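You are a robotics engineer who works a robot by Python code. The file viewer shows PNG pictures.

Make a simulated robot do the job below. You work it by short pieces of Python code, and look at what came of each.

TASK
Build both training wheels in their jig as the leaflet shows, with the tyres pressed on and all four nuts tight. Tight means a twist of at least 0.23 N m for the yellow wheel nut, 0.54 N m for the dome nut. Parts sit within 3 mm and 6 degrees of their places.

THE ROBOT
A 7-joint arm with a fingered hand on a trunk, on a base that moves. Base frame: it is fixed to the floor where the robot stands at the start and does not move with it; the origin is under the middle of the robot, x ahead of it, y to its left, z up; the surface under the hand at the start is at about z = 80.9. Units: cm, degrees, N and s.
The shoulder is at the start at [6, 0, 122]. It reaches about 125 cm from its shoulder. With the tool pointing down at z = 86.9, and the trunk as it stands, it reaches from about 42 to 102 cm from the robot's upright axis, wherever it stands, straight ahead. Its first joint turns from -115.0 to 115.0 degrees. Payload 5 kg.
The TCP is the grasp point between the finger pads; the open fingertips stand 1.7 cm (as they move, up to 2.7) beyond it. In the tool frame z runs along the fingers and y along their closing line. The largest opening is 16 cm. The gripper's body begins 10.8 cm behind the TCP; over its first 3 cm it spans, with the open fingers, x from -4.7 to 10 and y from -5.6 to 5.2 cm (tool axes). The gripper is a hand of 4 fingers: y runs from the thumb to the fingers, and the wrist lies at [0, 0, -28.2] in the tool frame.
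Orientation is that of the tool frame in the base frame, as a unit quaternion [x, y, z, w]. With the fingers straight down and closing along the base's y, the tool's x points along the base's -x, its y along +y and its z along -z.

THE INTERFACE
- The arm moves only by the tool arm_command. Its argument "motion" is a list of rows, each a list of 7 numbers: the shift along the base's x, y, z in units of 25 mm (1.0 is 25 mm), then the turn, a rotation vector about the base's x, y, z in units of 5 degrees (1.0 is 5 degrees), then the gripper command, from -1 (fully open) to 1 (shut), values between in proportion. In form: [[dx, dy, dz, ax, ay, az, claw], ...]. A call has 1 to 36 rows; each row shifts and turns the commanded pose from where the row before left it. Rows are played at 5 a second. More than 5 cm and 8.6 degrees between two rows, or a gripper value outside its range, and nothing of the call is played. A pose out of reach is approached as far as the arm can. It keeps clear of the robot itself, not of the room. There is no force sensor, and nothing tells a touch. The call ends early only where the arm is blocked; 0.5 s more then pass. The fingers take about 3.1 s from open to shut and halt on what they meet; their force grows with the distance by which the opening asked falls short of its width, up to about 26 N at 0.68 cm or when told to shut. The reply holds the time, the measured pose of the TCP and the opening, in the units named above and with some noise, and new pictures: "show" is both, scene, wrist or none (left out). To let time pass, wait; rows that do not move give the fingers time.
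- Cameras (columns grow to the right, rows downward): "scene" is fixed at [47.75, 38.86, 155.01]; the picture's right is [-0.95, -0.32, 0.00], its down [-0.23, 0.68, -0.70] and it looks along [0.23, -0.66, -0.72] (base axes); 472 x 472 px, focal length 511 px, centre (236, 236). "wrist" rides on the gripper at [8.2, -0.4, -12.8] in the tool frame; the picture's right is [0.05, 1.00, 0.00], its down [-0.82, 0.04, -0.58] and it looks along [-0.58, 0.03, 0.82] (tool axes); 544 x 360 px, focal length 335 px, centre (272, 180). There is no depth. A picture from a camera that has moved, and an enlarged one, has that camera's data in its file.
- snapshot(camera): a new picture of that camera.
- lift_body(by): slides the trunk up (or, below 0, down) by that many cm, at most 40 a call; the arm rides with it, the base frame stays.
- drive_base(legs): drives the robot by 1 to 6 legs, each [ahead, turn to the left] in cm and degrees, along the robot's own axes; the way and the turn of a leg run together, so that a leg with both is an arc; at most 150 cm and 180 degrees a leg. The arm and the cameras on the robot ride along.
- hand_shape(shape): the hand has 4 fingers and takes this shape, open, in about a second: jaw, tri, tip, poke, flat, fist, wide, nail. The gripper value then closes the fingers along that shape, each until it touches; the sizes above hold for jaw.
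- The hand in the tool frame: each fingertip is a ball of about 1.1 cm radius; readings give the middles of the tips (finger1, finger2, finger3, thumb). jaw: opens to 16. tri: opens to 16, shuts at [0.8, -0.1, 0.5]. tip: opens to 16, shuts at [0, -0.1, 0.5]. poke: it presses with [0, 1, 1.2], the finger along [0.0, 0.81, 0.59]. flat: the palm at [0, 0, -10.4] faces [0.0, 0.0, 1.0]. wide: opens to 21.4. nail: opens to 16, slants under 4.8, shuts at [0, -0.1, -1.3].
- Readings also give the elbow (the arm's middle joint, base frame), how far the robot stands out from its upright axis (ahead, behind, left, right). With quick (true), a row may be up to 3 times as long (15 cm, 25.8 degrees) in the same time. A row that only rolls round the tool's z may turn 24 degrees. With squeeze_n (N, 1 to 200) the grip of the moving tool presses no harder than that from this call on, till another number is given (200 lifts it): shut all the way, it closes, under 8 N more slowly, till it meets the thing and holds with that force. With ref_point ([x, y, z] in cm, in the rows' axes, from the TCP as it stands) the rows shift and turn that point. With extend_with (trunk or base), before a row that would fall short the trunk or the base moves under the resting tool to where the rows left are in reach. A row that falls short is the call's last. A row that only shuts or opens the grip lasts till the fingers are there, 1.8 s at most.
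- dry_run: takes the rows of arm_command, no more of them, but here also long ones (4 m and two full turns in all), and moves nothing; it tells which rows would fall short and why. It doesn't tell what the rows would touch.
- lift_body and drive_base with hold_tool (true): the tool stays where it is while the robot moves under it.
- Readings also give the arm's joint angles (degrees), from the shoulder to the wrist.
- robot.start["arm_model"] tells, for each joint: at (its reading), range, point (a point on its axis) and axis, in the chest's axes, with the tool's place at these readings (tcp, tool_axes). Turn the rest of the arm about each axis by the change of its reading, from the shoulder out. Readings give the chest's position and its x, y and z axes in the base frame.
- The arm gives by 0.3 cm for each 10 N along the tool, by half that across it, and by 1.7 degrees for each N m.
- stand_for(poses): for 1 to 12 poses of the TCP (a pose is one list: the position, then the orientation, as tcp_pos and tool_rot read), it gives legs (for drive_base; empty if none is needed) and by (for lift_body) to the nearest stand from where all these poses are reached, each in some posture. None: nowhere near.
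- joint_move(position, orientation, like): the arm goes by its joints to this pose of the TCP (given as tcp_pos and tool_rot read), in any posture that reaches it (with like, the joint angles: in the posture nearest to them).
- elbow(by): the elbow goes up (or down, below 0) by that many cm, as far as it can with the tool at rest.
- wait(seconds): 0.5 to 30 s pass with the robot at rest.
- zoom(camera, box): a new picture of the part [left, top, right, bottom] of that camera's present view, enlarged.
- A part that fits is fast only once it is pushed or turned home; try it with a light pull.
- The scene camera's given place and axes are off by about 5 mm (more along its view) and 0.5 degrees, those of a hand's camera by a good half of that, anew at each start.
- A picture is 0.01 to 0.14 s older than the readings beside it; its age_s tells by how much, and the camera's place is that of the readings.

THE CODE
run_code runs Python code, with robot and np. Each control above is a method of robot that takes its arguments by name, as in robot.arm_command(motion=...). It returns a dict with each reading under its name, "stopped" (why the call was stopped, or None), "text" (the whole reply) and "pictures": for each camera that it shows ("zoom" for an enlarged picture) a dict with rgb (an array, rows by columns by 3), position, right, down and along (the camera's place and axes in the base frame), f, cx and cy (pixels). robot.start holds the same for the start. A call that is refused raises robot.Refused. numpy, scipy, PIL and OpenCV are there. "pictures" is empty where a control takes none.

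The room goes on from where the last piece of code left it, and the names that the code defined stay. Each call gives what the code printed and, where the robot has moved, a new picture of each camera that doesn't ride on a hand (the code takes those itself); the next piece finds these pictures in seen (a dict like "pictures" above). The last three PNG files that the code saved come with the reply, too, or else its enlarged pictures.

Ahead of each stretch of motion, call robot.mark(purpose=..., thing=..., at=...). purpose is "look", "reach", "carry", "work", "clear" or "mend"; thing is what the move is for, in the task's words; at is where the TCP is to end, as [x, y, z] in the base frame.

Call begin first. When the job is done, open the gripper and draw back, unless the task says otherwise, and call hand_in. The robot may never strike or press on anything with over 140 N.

Request:
begin()

```text
The code runs in /workdir/runs/start0.
t: 0.0
tcp_pos: [58.3, -26.28, 115.62]
tool_rot: [0.0, 1.0, 0.0, 0.0]
width: 16.0
shape: jaw
fingertips: [[2.99, 8.99, 0.71], [-0.01, 8.96, 0.73], [-3.01, 9.09, 0.7], [0.06, -9.22, 0.34]]
joint angles: [47.2, 18.9, 24.5, 109.7, -9.6, 53.4, -108.0]
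elbow: [20.85, -13.34, 168.1]
trunk travel left (down, up): [-57.5, 41.5]
robot x, y, heading: [-0.15, -0.16, 0.1]
stands out: [64.5, 31.0, 35.0, 37.1]
chest position: [0.03, -0.02, 122.03]
chest axes: [[1.0, 0.0, -0.0001], [0.0, 1.0, 0.0], [0.0001, 0.0, 1.0]]
at 0 s; pictures: scene
```

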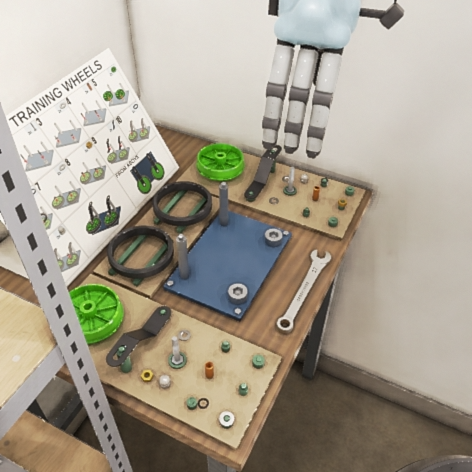

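```python
import numpy as np, json
from PIL import Image
print({k:v for k,v in robot.start.items() if k not in('pictures',)})
def save(p,name,scale=1):
    im=Image.fromarray(p['rgb'])
    if scale!=1: im=im.resize((int(im.width*scale),int(im.height*scale)),Image.LANCZOS)
    im.save(name)
r=robot.zoom(camera='scene',box=[0,40,190,290]); p=r['pictures']['zoom']; print(p['rgb'].shape); save(p,'a.png',2)
r=robot.snapshot(camera='wrist'); p=r['pictures']['wrist']; save(p,'b.png',2); print({k:v for k,v in p.items() if k!='rgb'})
r=robot.snapshot(camera='scene'); p=r['pictures']['scene']; save(p,'c.png',2); print({k:v for k,v in p.items() if k!='rgb'})
```

```text
{'stopped': None, 'text': 't: 0.0\ntcp_pos: [58.3, -26.28, 115.62]\ntool_rot: [0.0, 1.0, 0.0, 0.0]\nwidth: 16.0\nshape: jaw\nfingertips: [[2.99, 8.99, 0.71], [-0.01, 8.96, 0.73], [-3.01, 9.09, 0.7], [0.06, -9.22, 0.34]]\njoint angles: [47.2, 18.9, 24.5, 109.7, -9.6, 53.4, -108.0]\nelbow: [20.85, -13.34, 168.1]\ntrunk travel left (down, up): [-57.5, 41.5]\nrobot x, y, heading: [-0.15, -0.16, 0.1]\nstands out: [64.5, 31.0, 35.0, 37.1]\nchest position: [0.03, -0.02, 122.03]\nchest axes: [[1.0, 0.0, -0.0001], [0.0, 1.0, 0.0], [0.0001, 0.0, 1.0]]', 't': 0.0, 'tcp_pos': [58.3, -26.28, 115.62], 'tool_rot': [0.0, 1.0, 0.0, 0.0], 'width': 16.0, 'shape': 'jaw', 'fingertips': [[2.99, 8.99, 0.71], [-0.01, 8.96, 0.73], [-3.01, 9.09, 0.7], [0.06, -9.22, 0.34]], 'joint angles': [47.2, 18.9, 24.5, 109.7, -9.6, 53.4, -108.0], 'elbow': [20.85, -13.34, 168.1], 'trunk travel left (down, up)': [-57.5, 41.5], 'robot x, y, heading': [-0.15, -0.16, 0.1], 'stands out': [64.5, 31.0, 35.0, 37.1], 'chest position': [0.03, -0.02, 122.03], 'chest axes': [[1.0, 0.0, -0.0001], [0.0, 1.0, 0.0], [0.0001, 0.0, 1.0]], 'arm_model': {'at': [47.15, 18.89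, 24.53, 109.71, -9.64, 53.38, -108.01], 'range': [[-112.0, 112.0], [-18.0, 155.0], [-147.0, 147.0], [2.0, 147.0], [-164.0, 164.0], [-115.0, 115.0], [-172.0, 172.0]], 'point': [[5.99, 0.0, -9.99], [5.99, 0.01, 0.01], [9.29, -3.55, 14.18], [20.82, -13.35, 45.97], [34.27, -18.48, 40.59], [58.19, -26.26, 21.91], [58.19, -26.26, 14.91]], 'axis': [[0.0001, 0.0, -1.0], [0.7332, 0.68, 0.0], [0.2201, -0.2373, 0.9462], [0.3999, 0.9067, 0.1344], [0.7634, -0.2483, -0.5963], [0.3093, 0.951, 0.0], [0.0001, -0.0001, -1.0]], 'slides': [False, False, False, False, False, False, False], 'tcp': [58.2, -26.27, -6.27], 'tool_axes': [[-1.0, 0.0001, -0.0001], [0.0001, 1.0, -0.0001], [0.0001, -0.0001, -1.0]]}}
(472, 472, 3)
{'position': array([ 50.11, -26.55, 128.57]), 'right': array([-5.120e-02,  9.987e-01,  5.000e-04]), 'down': array([0.8155, 0.0415, 0.5773]), 'along': array([ 0.5765,  0.0299, -0.8166]), 'f': 334.7, 'cx': 272.0, 'cy': 180.0, 'age_s': 0.121}
{'position': array([ 47.75,  38.86, 155.01]), 'right': array([-0.9466, -0.3223,  0.    ]), 'down': array([-0.2305,  0.677 , -0.699 ]), 'along': array([ 0.2253, -0.6617, -0.7151]), 'f': 511.4, 'cx': 236.0, 'cy': 236.0, 'age_s': 0.113}
at 0 s; pictures: a.png, b.png, c.png
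```

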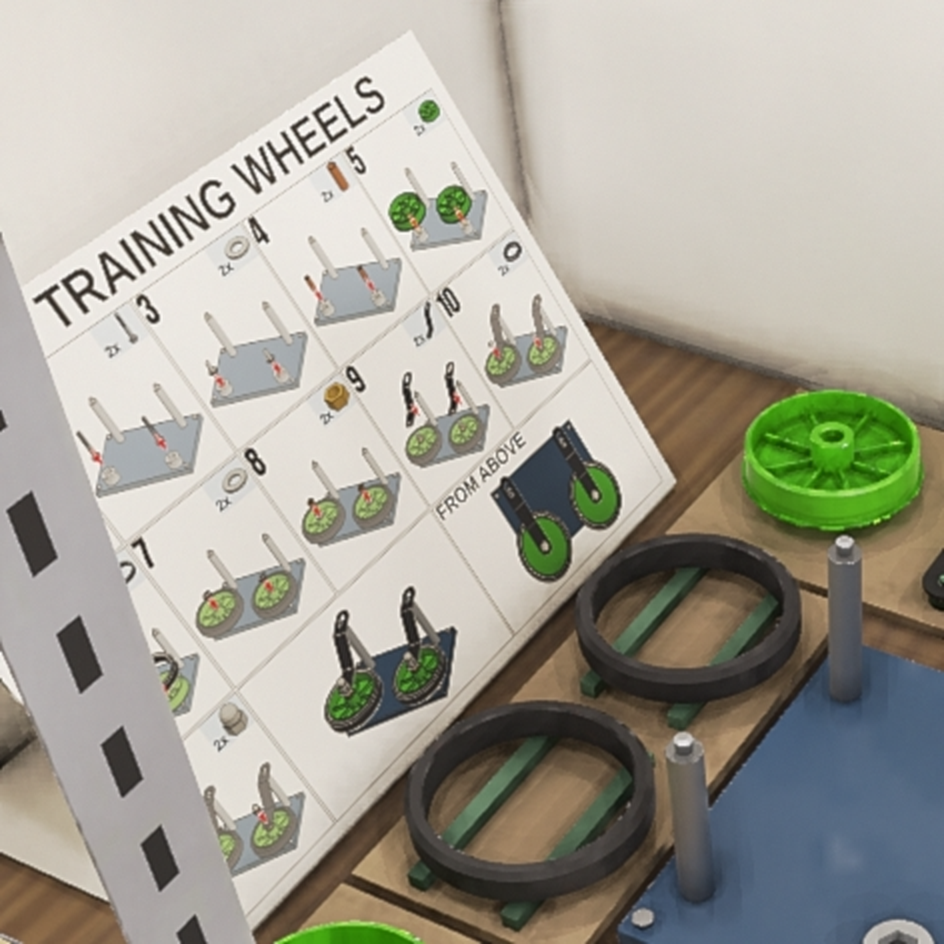

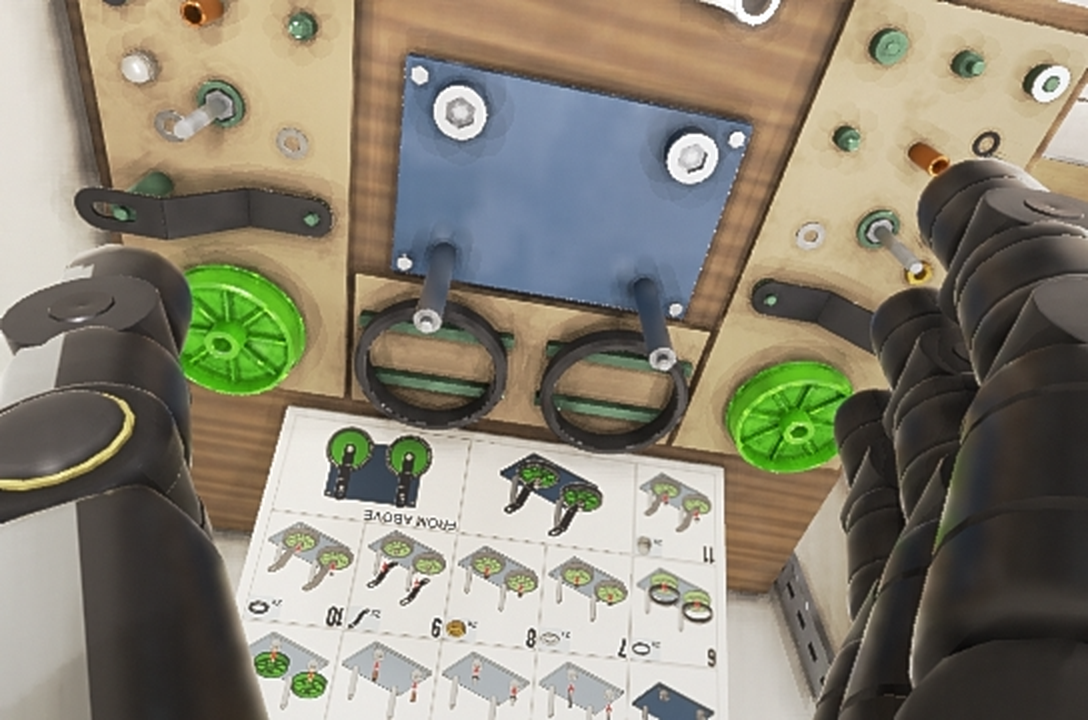

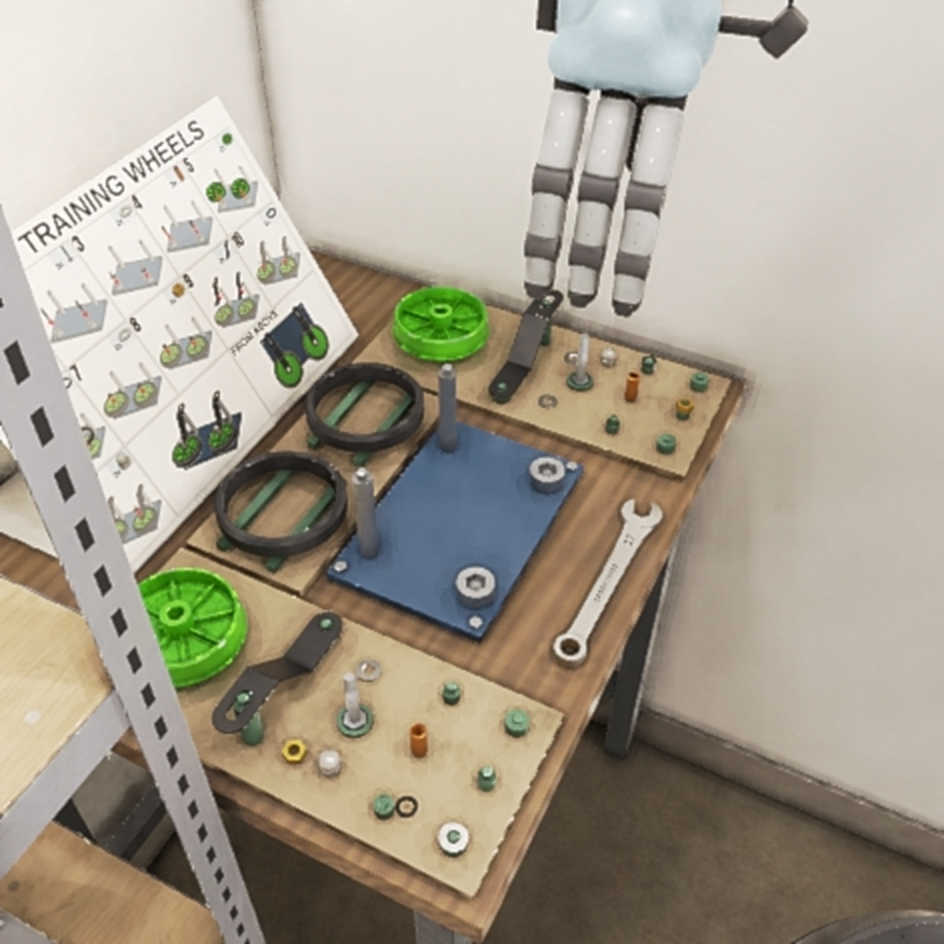

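```python
def zoom(cam,box,name=None,scale=2,rot=0):
    r=robot.zoom(camera=cam,box=box); p=r['pictures']['zoom']
    if name:
        im=Image.fromarray(p['rgb']); im=im.resize((int(im.width*scale),int(im.height*scale)),Image.LANCZOS)
        if rot: im=im.rotate(rot,expand=True)
        im.save(name)
    return p
zoom('wrist',[120,255,250,360],'a.png',2.2,180)
zoom('wrist',[240,255,370,360],'b.png',2.2,180)
zoom('wrist',[120,195,370,300],'c.png',2.5,180)
```

```text
at 0 s; pictures: a.png, b.png, c.png
```

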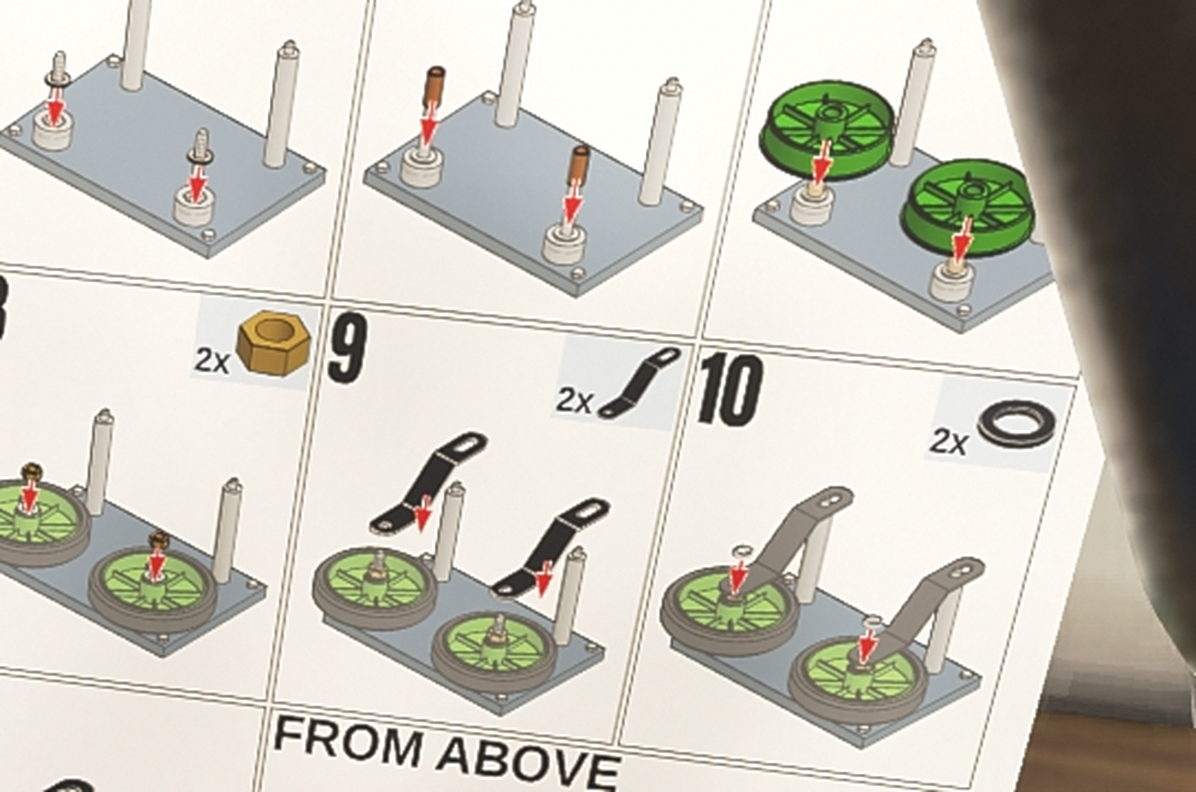

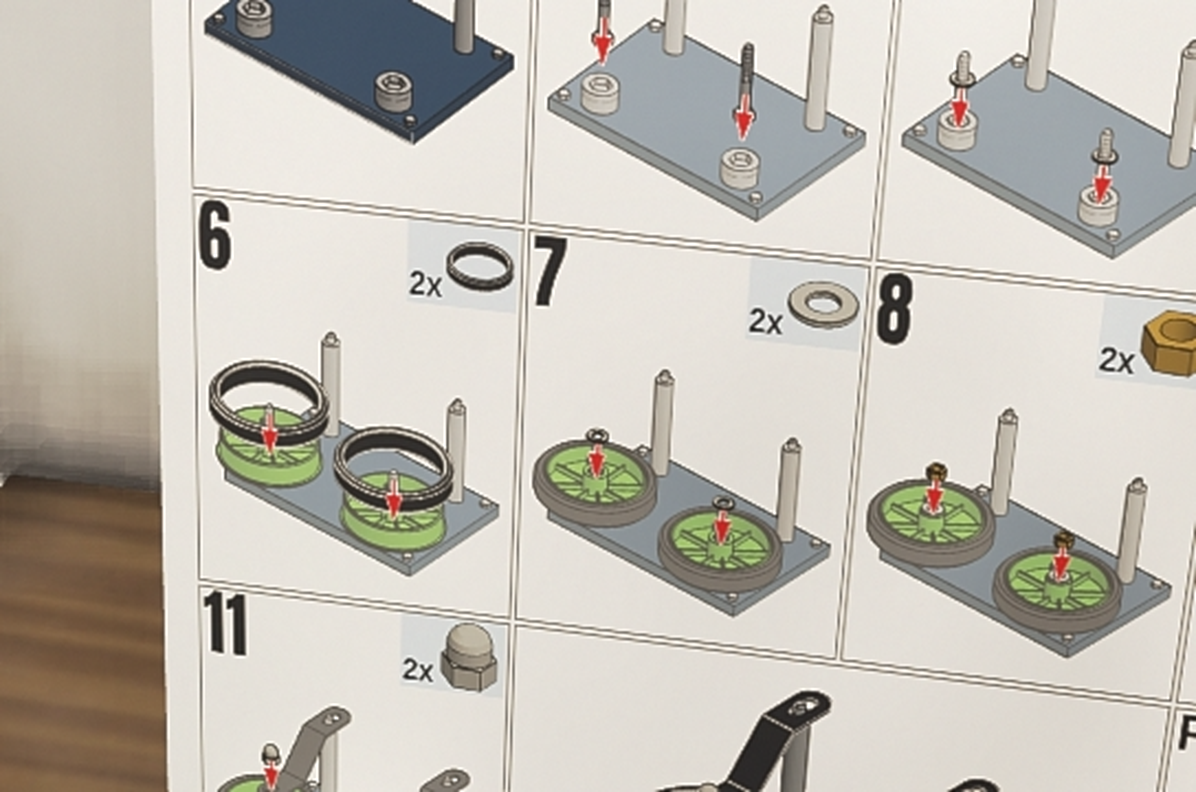

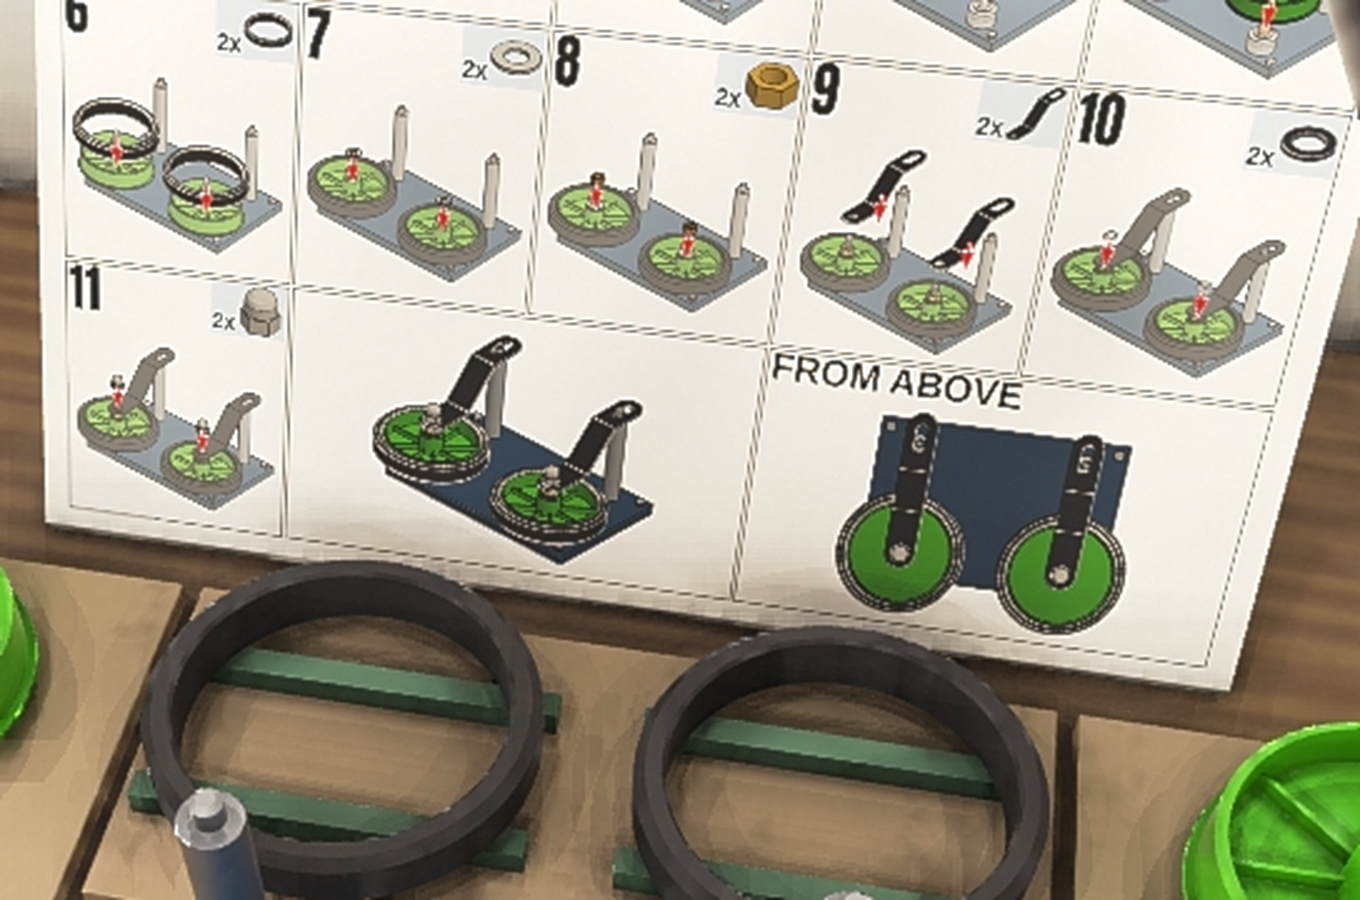

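```python
zoom('scene',[0,95,80,175],'a.png')
zoom('scene',[60,55,150,145],'b.png')
zoom('scene',[20,160,110,250],'c.png')
```

```text
at 0 s; pictures: a.png, b.png, c.png
```

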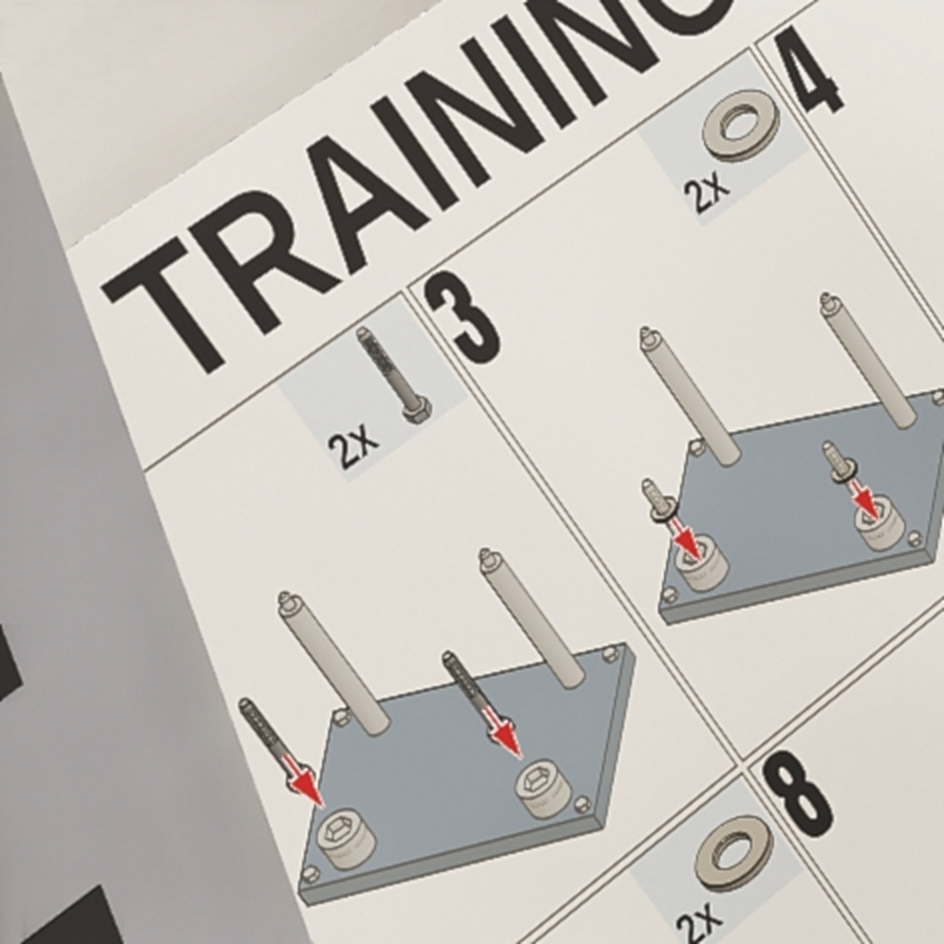

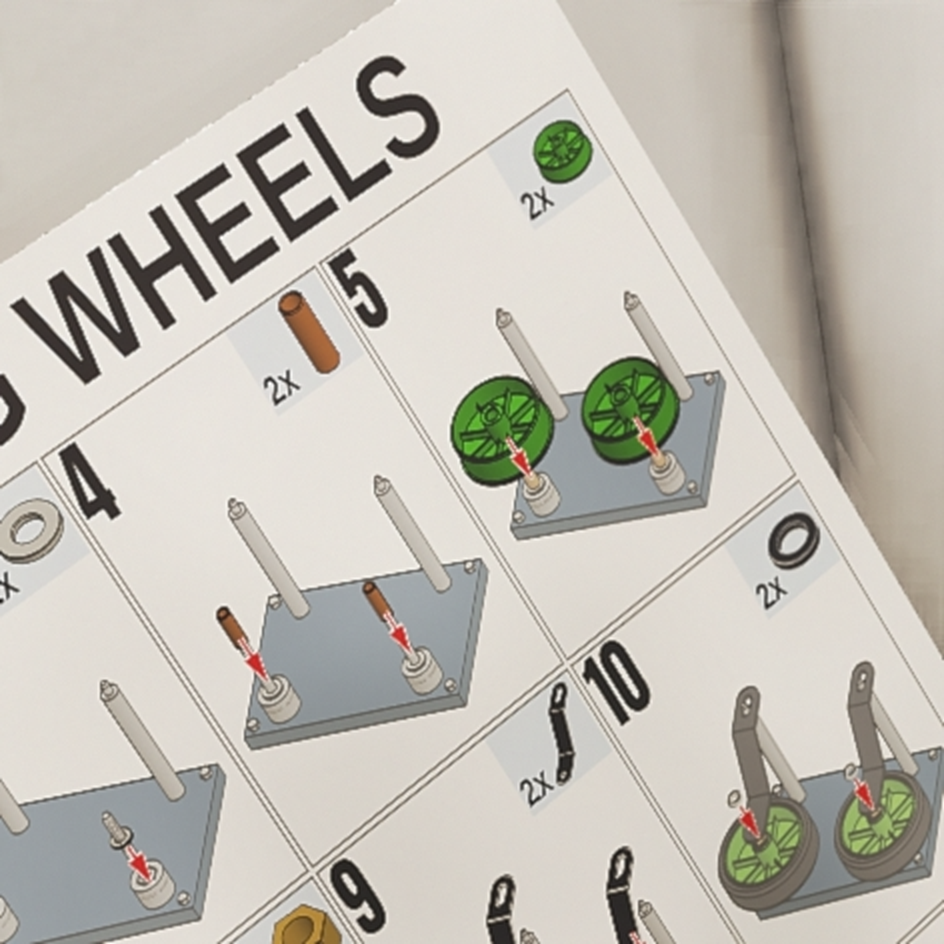

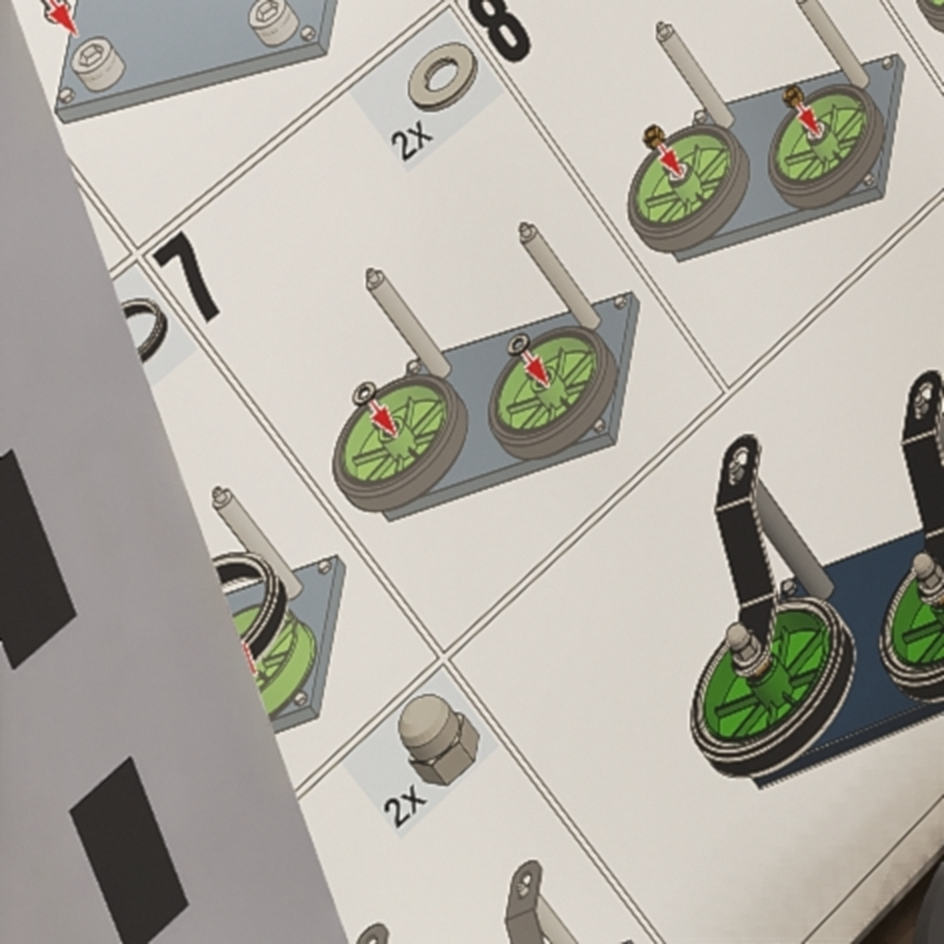

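```python
zoom('scene',[100,300,200,400],'a.png')
zoom('scene',[185,335,285,435],'b.png')
zoom('scene',[240,135,370,245],'c.png')
```

```text
at 0 s; pictures: a.png, b.png, c.png
```

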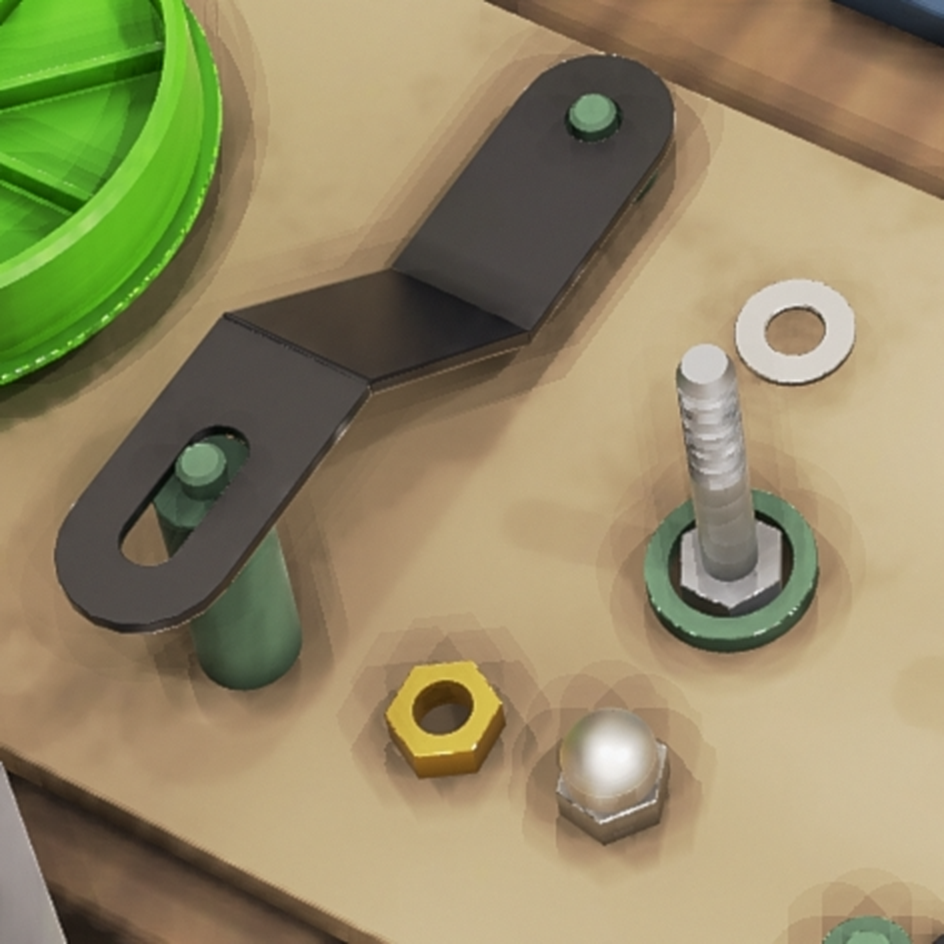

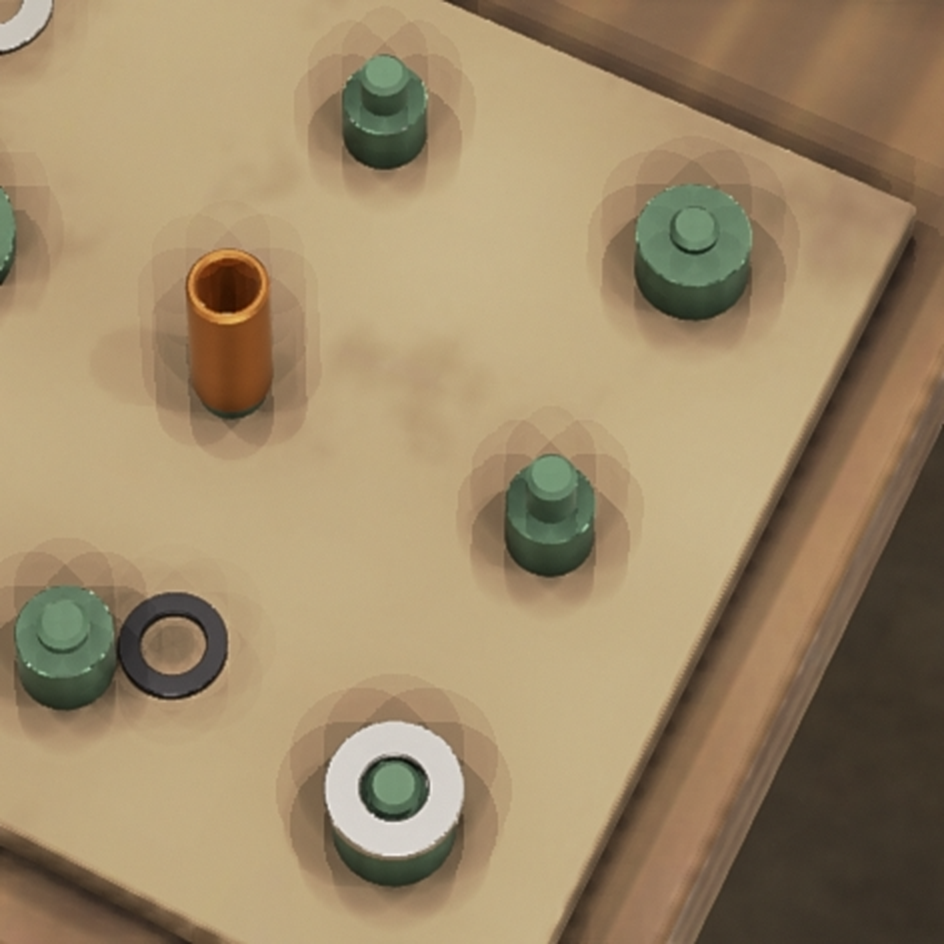

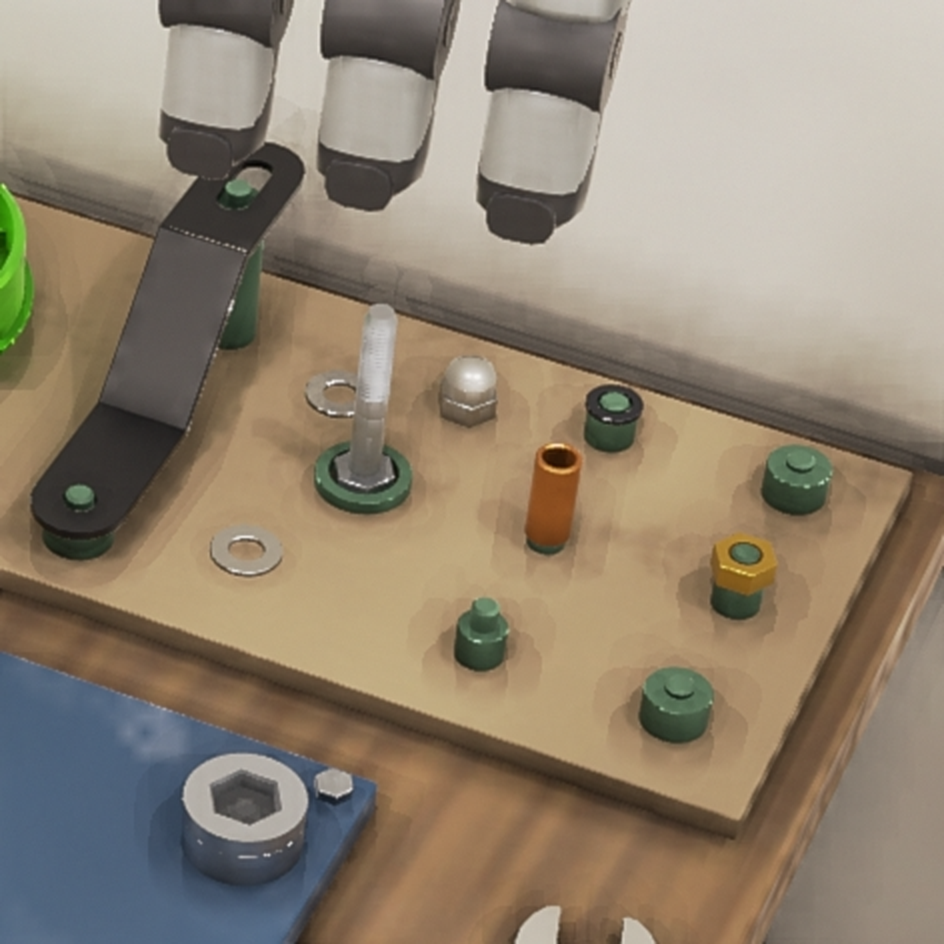

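```python
zoom('wrist',[30,0,190,125],'a.png',2.2)
zoom('wrist',[380,0,544,150],'b.png',2.2)
zoom('wrist',[190,0,390,130],'c.png',2.2)
```

```text
at 0 s; pictures: a.png, b.png, c.png
```

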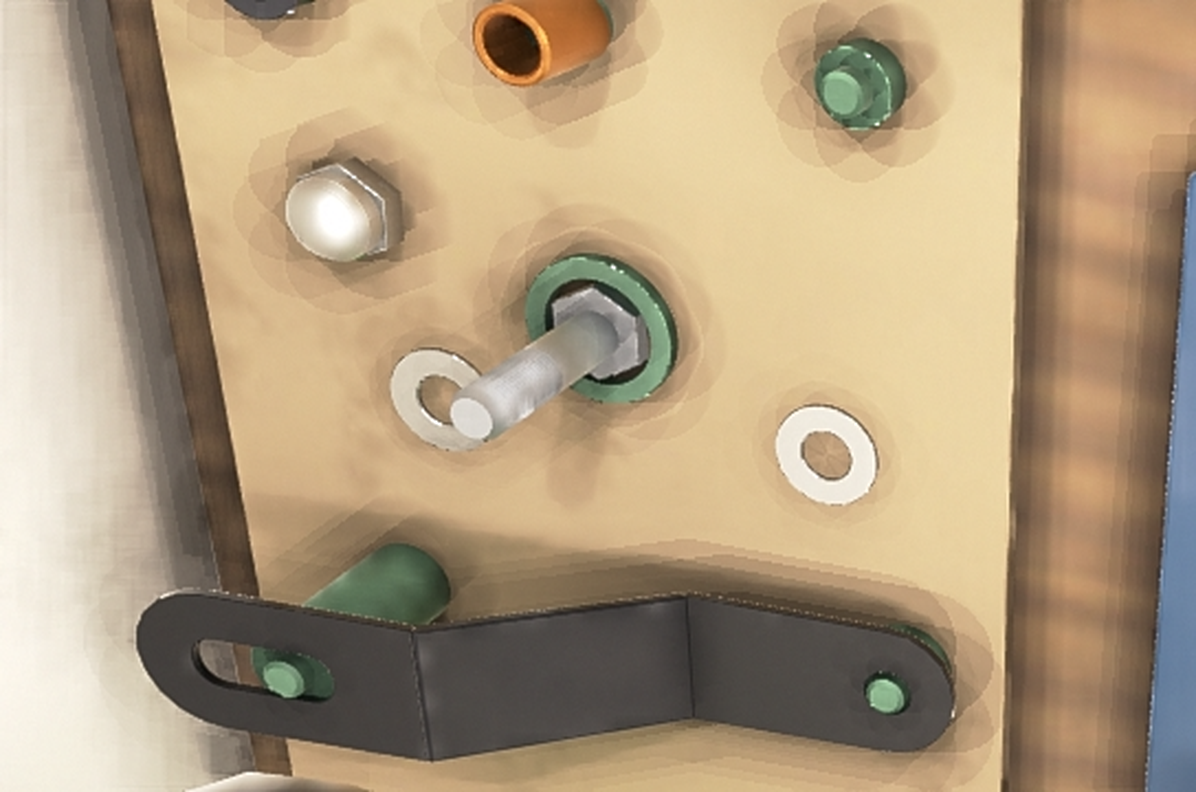

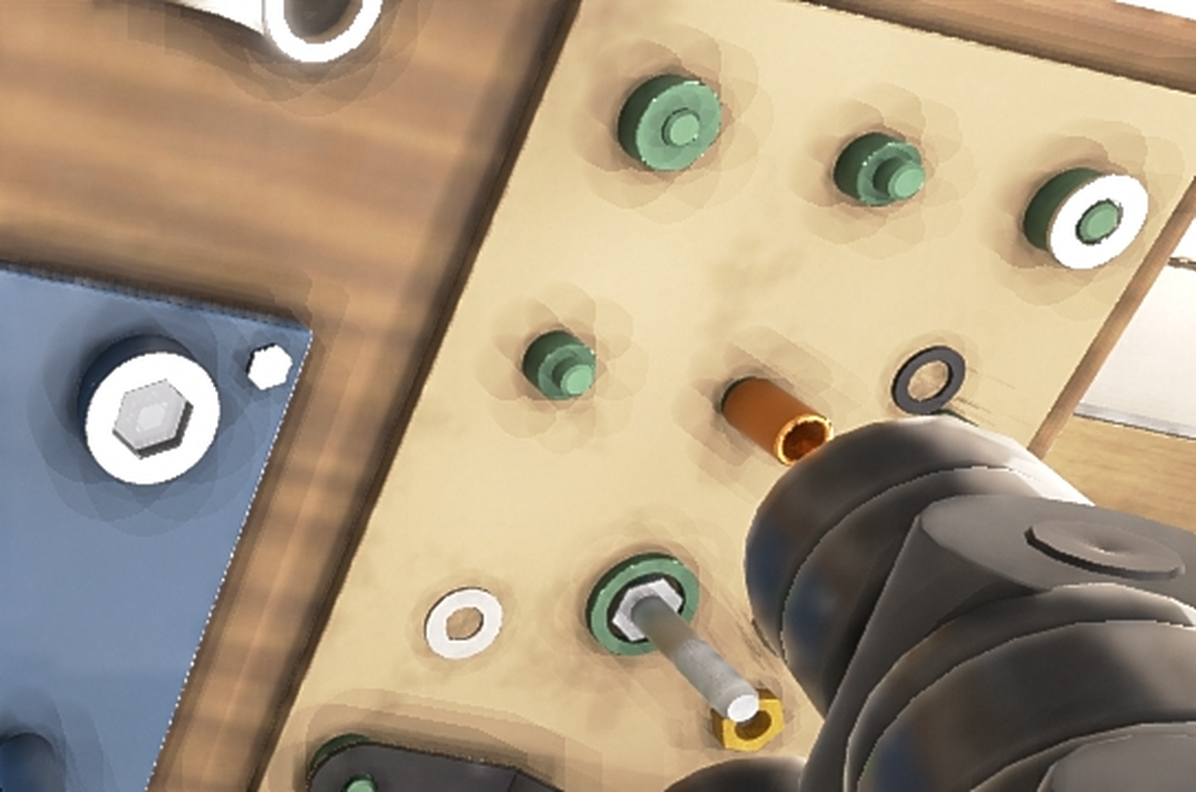

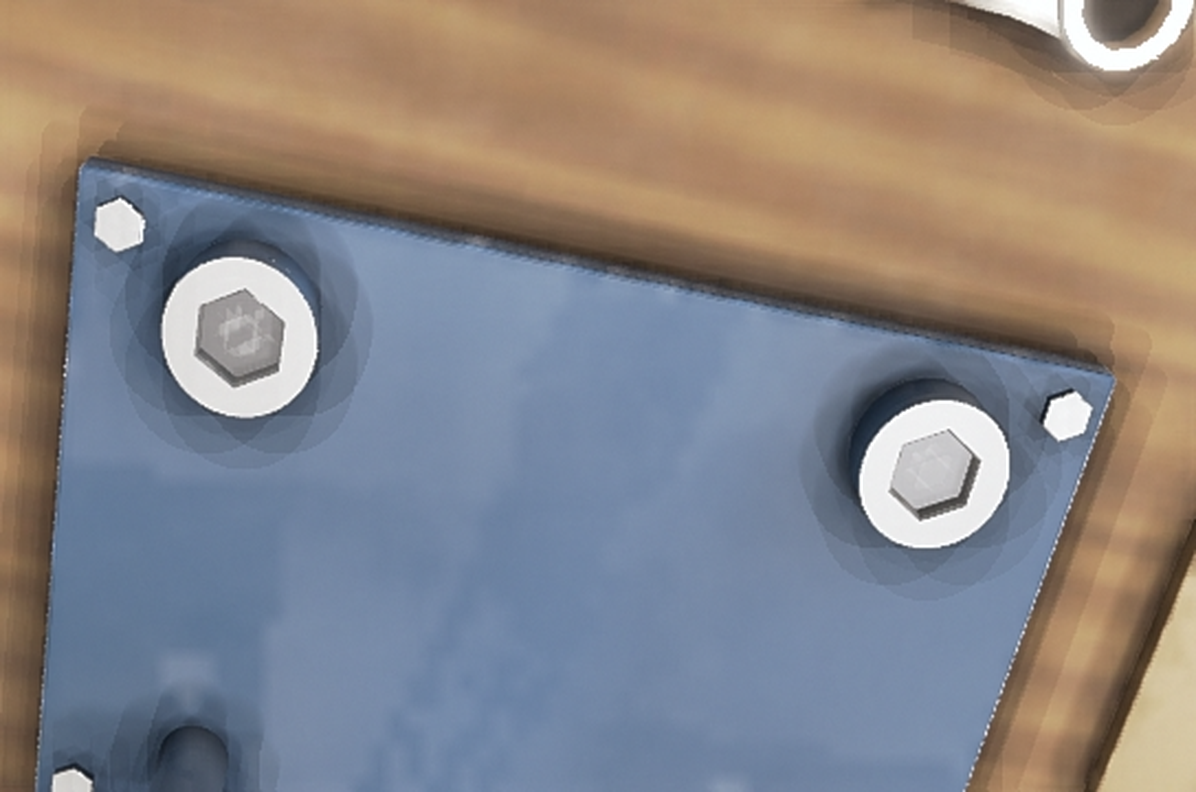

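```python
import cv2, pickle, time, os
from scipy.spatial.transform import Rotation as Rot
np.set_printoptions(precision=3,suppress=True,linewidth=160)
t0=time.time()
p=zoom('scene',[100,300,180,380]); print({k:v for k,v in p.items() if k!='rgb'},p['rgb'].shape,time.time()-t0)
p=zoom('wrist',[100,100,190,160]); print({k:v for k,v in p.items() if k!='rgb'},p['rgb'].shape)
p=zoom('wrist',[100,100,160,160]); print({k:v for k,v in p.items() if k!='rgb'},p['rgb'].shape)
for i in range(4):
    r=robot.snapshot(camera='wrist'); p=r['pictures']['wrist']; print([k for k in r.keys()], p['position'],p['along'],p['right'])
print(r['text'])
print(os.getcwd())
```

```text
{'position': array([ 47.75,  38.86, 155.01]), 'right': array([-0.947, -0.322,  0.   ]), 'down': array([-0.231,  0.677, -0.699]), 'along': array([ 0.225, -0.662, -0.715]), 'f': 3017.5, 'cx': 802.4, 'cy': -377.6, 'age_s': 0.113} (472, 472, 3) 0.39737772941589355
{'position': array([ 50.11, -26.55, 128.57]), 'right': array([-0.051,  0.999,  0.001]), 'down': array([0.816, 0.042, 0.577]), 'along': array([ 0.577,  0.03 , -0.817]), 'f': 2008.3, 'cx': 1034.0, 'cy': 480.0, 'age_s': 0.121} (360, 544, 3)
{'position': array([ 50.11, -26.55, 128.57]), 'right': array([-0.051,  0.999,  0.001]), 'down': array([0.816, 0.042, 0.577]), 'along': array([ 0.577,  0.03 , -0.817]), 'f': 2008.3, 'cx': 1124.0, 'cy': 480.0, 'age_s': 0.121} (360, 544, 3)
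['stopped', 'text', 'taken', 'pictures'] [ 50.11 -26.55 128.57] [ 0.577  0.03  -0.817] [-0.051  0.999  0.001]
['stopped', 'text', 'taken', 'pictures'] [ 50.11 -26.55 128.57] [ 0.577  0.03  -0.817] [-0.051  0.999  0.001]
['stopped', 'text', 'taken', 'pictures'] [ 50.11 -26.55 128.57] [ 0.577  0.03  -0.817] [-0.051  0.999  0.001]
['stopped', 'text', 'taken', 'pictures'] [ 50.11 -26.55 128.57] [ 0.577  0.03  -0.817] [-0.051  0.999  0.001]
taken
/workdir/runs/start0
at 0 s; pictures: 017_zoom.png, 018_zoom.png, 019_zoom.png
```

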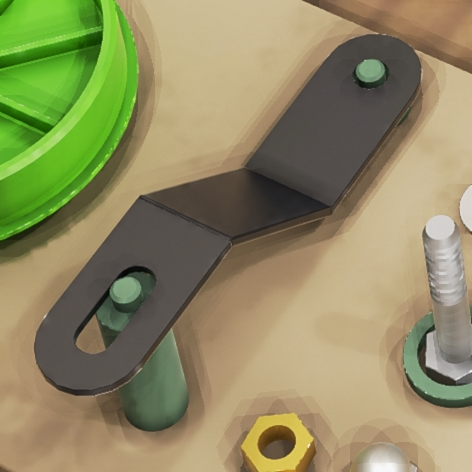

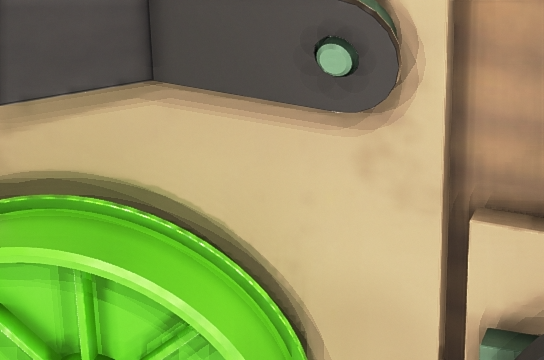

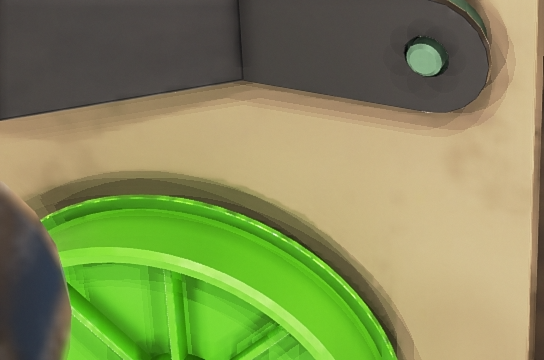

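```python
lib='''
import numpy as np, cv2, pickle, time
from PIL import Image
from scipy.spatial.transform import Rotation as Rot
from scipy.optimize import least_squares
'''
from scipy.optimize import least_squares
def mosaic(cam,box=None,S=6):
    W,H,cx,cy=(472,472,236,236) if cam=='scene' else (544,360,272,180)
    if box is None: box=[0,0,W,H]
    box=[max(0,int(box[0])),max(0,int(box[1])),min(W,int(np.ceil(box[2]))),min(H,int(np.ceil(box[3])))]
    tw,th=(int(W/S),int(H/S))
    out=np.zeros(((box[3]-box[1])*S,(box[2]-box[0])*S,3),np.uint8)
    xs=list(range(box[0],box[2],tw-2)); ys=list(range(box[1],box[3],th-2))
    f0=511.44 if cam=='scene' else 334.72
    for y in ys:
        if y>box[1] and y+2>=box[3]: continue
        for x in xs:
            if x>box[0] and x+2>=box[2]: continue
            x0=min(x,W-tw); y0=min(y,H-th)
            p=robot.zoom(camera=cam,box=[x0,y0,x0+tw,y0+th])['pictures']['zoom']
            k=S*f0/p['f']
            CX=(cx-box[0])*S; CY=(cy-box[1])*S
            M=np.array([[k,0,CX-k*p['cx']+0.5*k-0.5],[0,k,CY-k*p['cy']+0.5*k-0.5]])
            w=cv2.warpAffine(p['rgb'],M,(out.shape[1],out.shape[0]),flags=cv2.INTER_CUBIC,borderMode=cv2.BORDER_REPLICATE)
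            m=np.zeros(p['rgb'].shape[:2],np.uint8); m[:]=255
            if x0>box[0]: m[:,:4]=0
            if y0>box[1]: m[:4]=0
            m=cv2.warpAffine(m,M,(out.shape[1],out.shape[0]),flags=cv2.INTER_NEAREST)
            out[m>0]=w[m>0]
    return dict(rgb=out,position=np.array(p['position']),right=np.array(p['right']),down=np.array(p['down']),along=np.array(p['along']),f=S*f0,cx=CX,cy=CY,cam=cam)
t0=time.time()
S0=mosaic('scene'); W0=mosaic('wrist'); print(time.time()-t0)
pickle.dump((S0,W0),open('m0.pkl','wb'))
def crop(p,box,name,scale=1,grid=50):
    x0,y0,x1,y1=[int(v) for v in box]
    im=p['rgb'][max(y0,0):y1,max(x0,0):x1].copy(); x0=max(x0,0); y0=max(y0,0)
    im=cv2.resize(im,None,fx=scale,fy=scale,interpolation=cv2.INTER_CUBIC if scale>=1 else cv2.INTER_AREA)
    if grid:
        for x in range(-(-x0//grid)*grid,x1,grid):
            X=int((x-x0)*scale); cv2.line(im,(X,0),(X,8),(255,0,0),1); cv2.putText(im,str(x),(X-14,20),0,0.4,(255,0,0),1)
        for y in range(-(-y0//grid)*grid,y1,grid):
            Y=int((y-y0)*scale); cv2.line(im,(0,Y),(8,Y),(255,0,0),1); cv2.putText(im,str(y),(10,Y+4),0,0.4,(255,0,0),1)
    if name: Image.fromarray(im).save(name)
    return im
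crop(S0,[400,800,2400,2800],'a.png',0.6,100)
crop(W0,[0,0,3264,1500],'b.png',0.5,100)
```

```text
74.47539639472961
at 0 s; pictures: a.png, b.png
```

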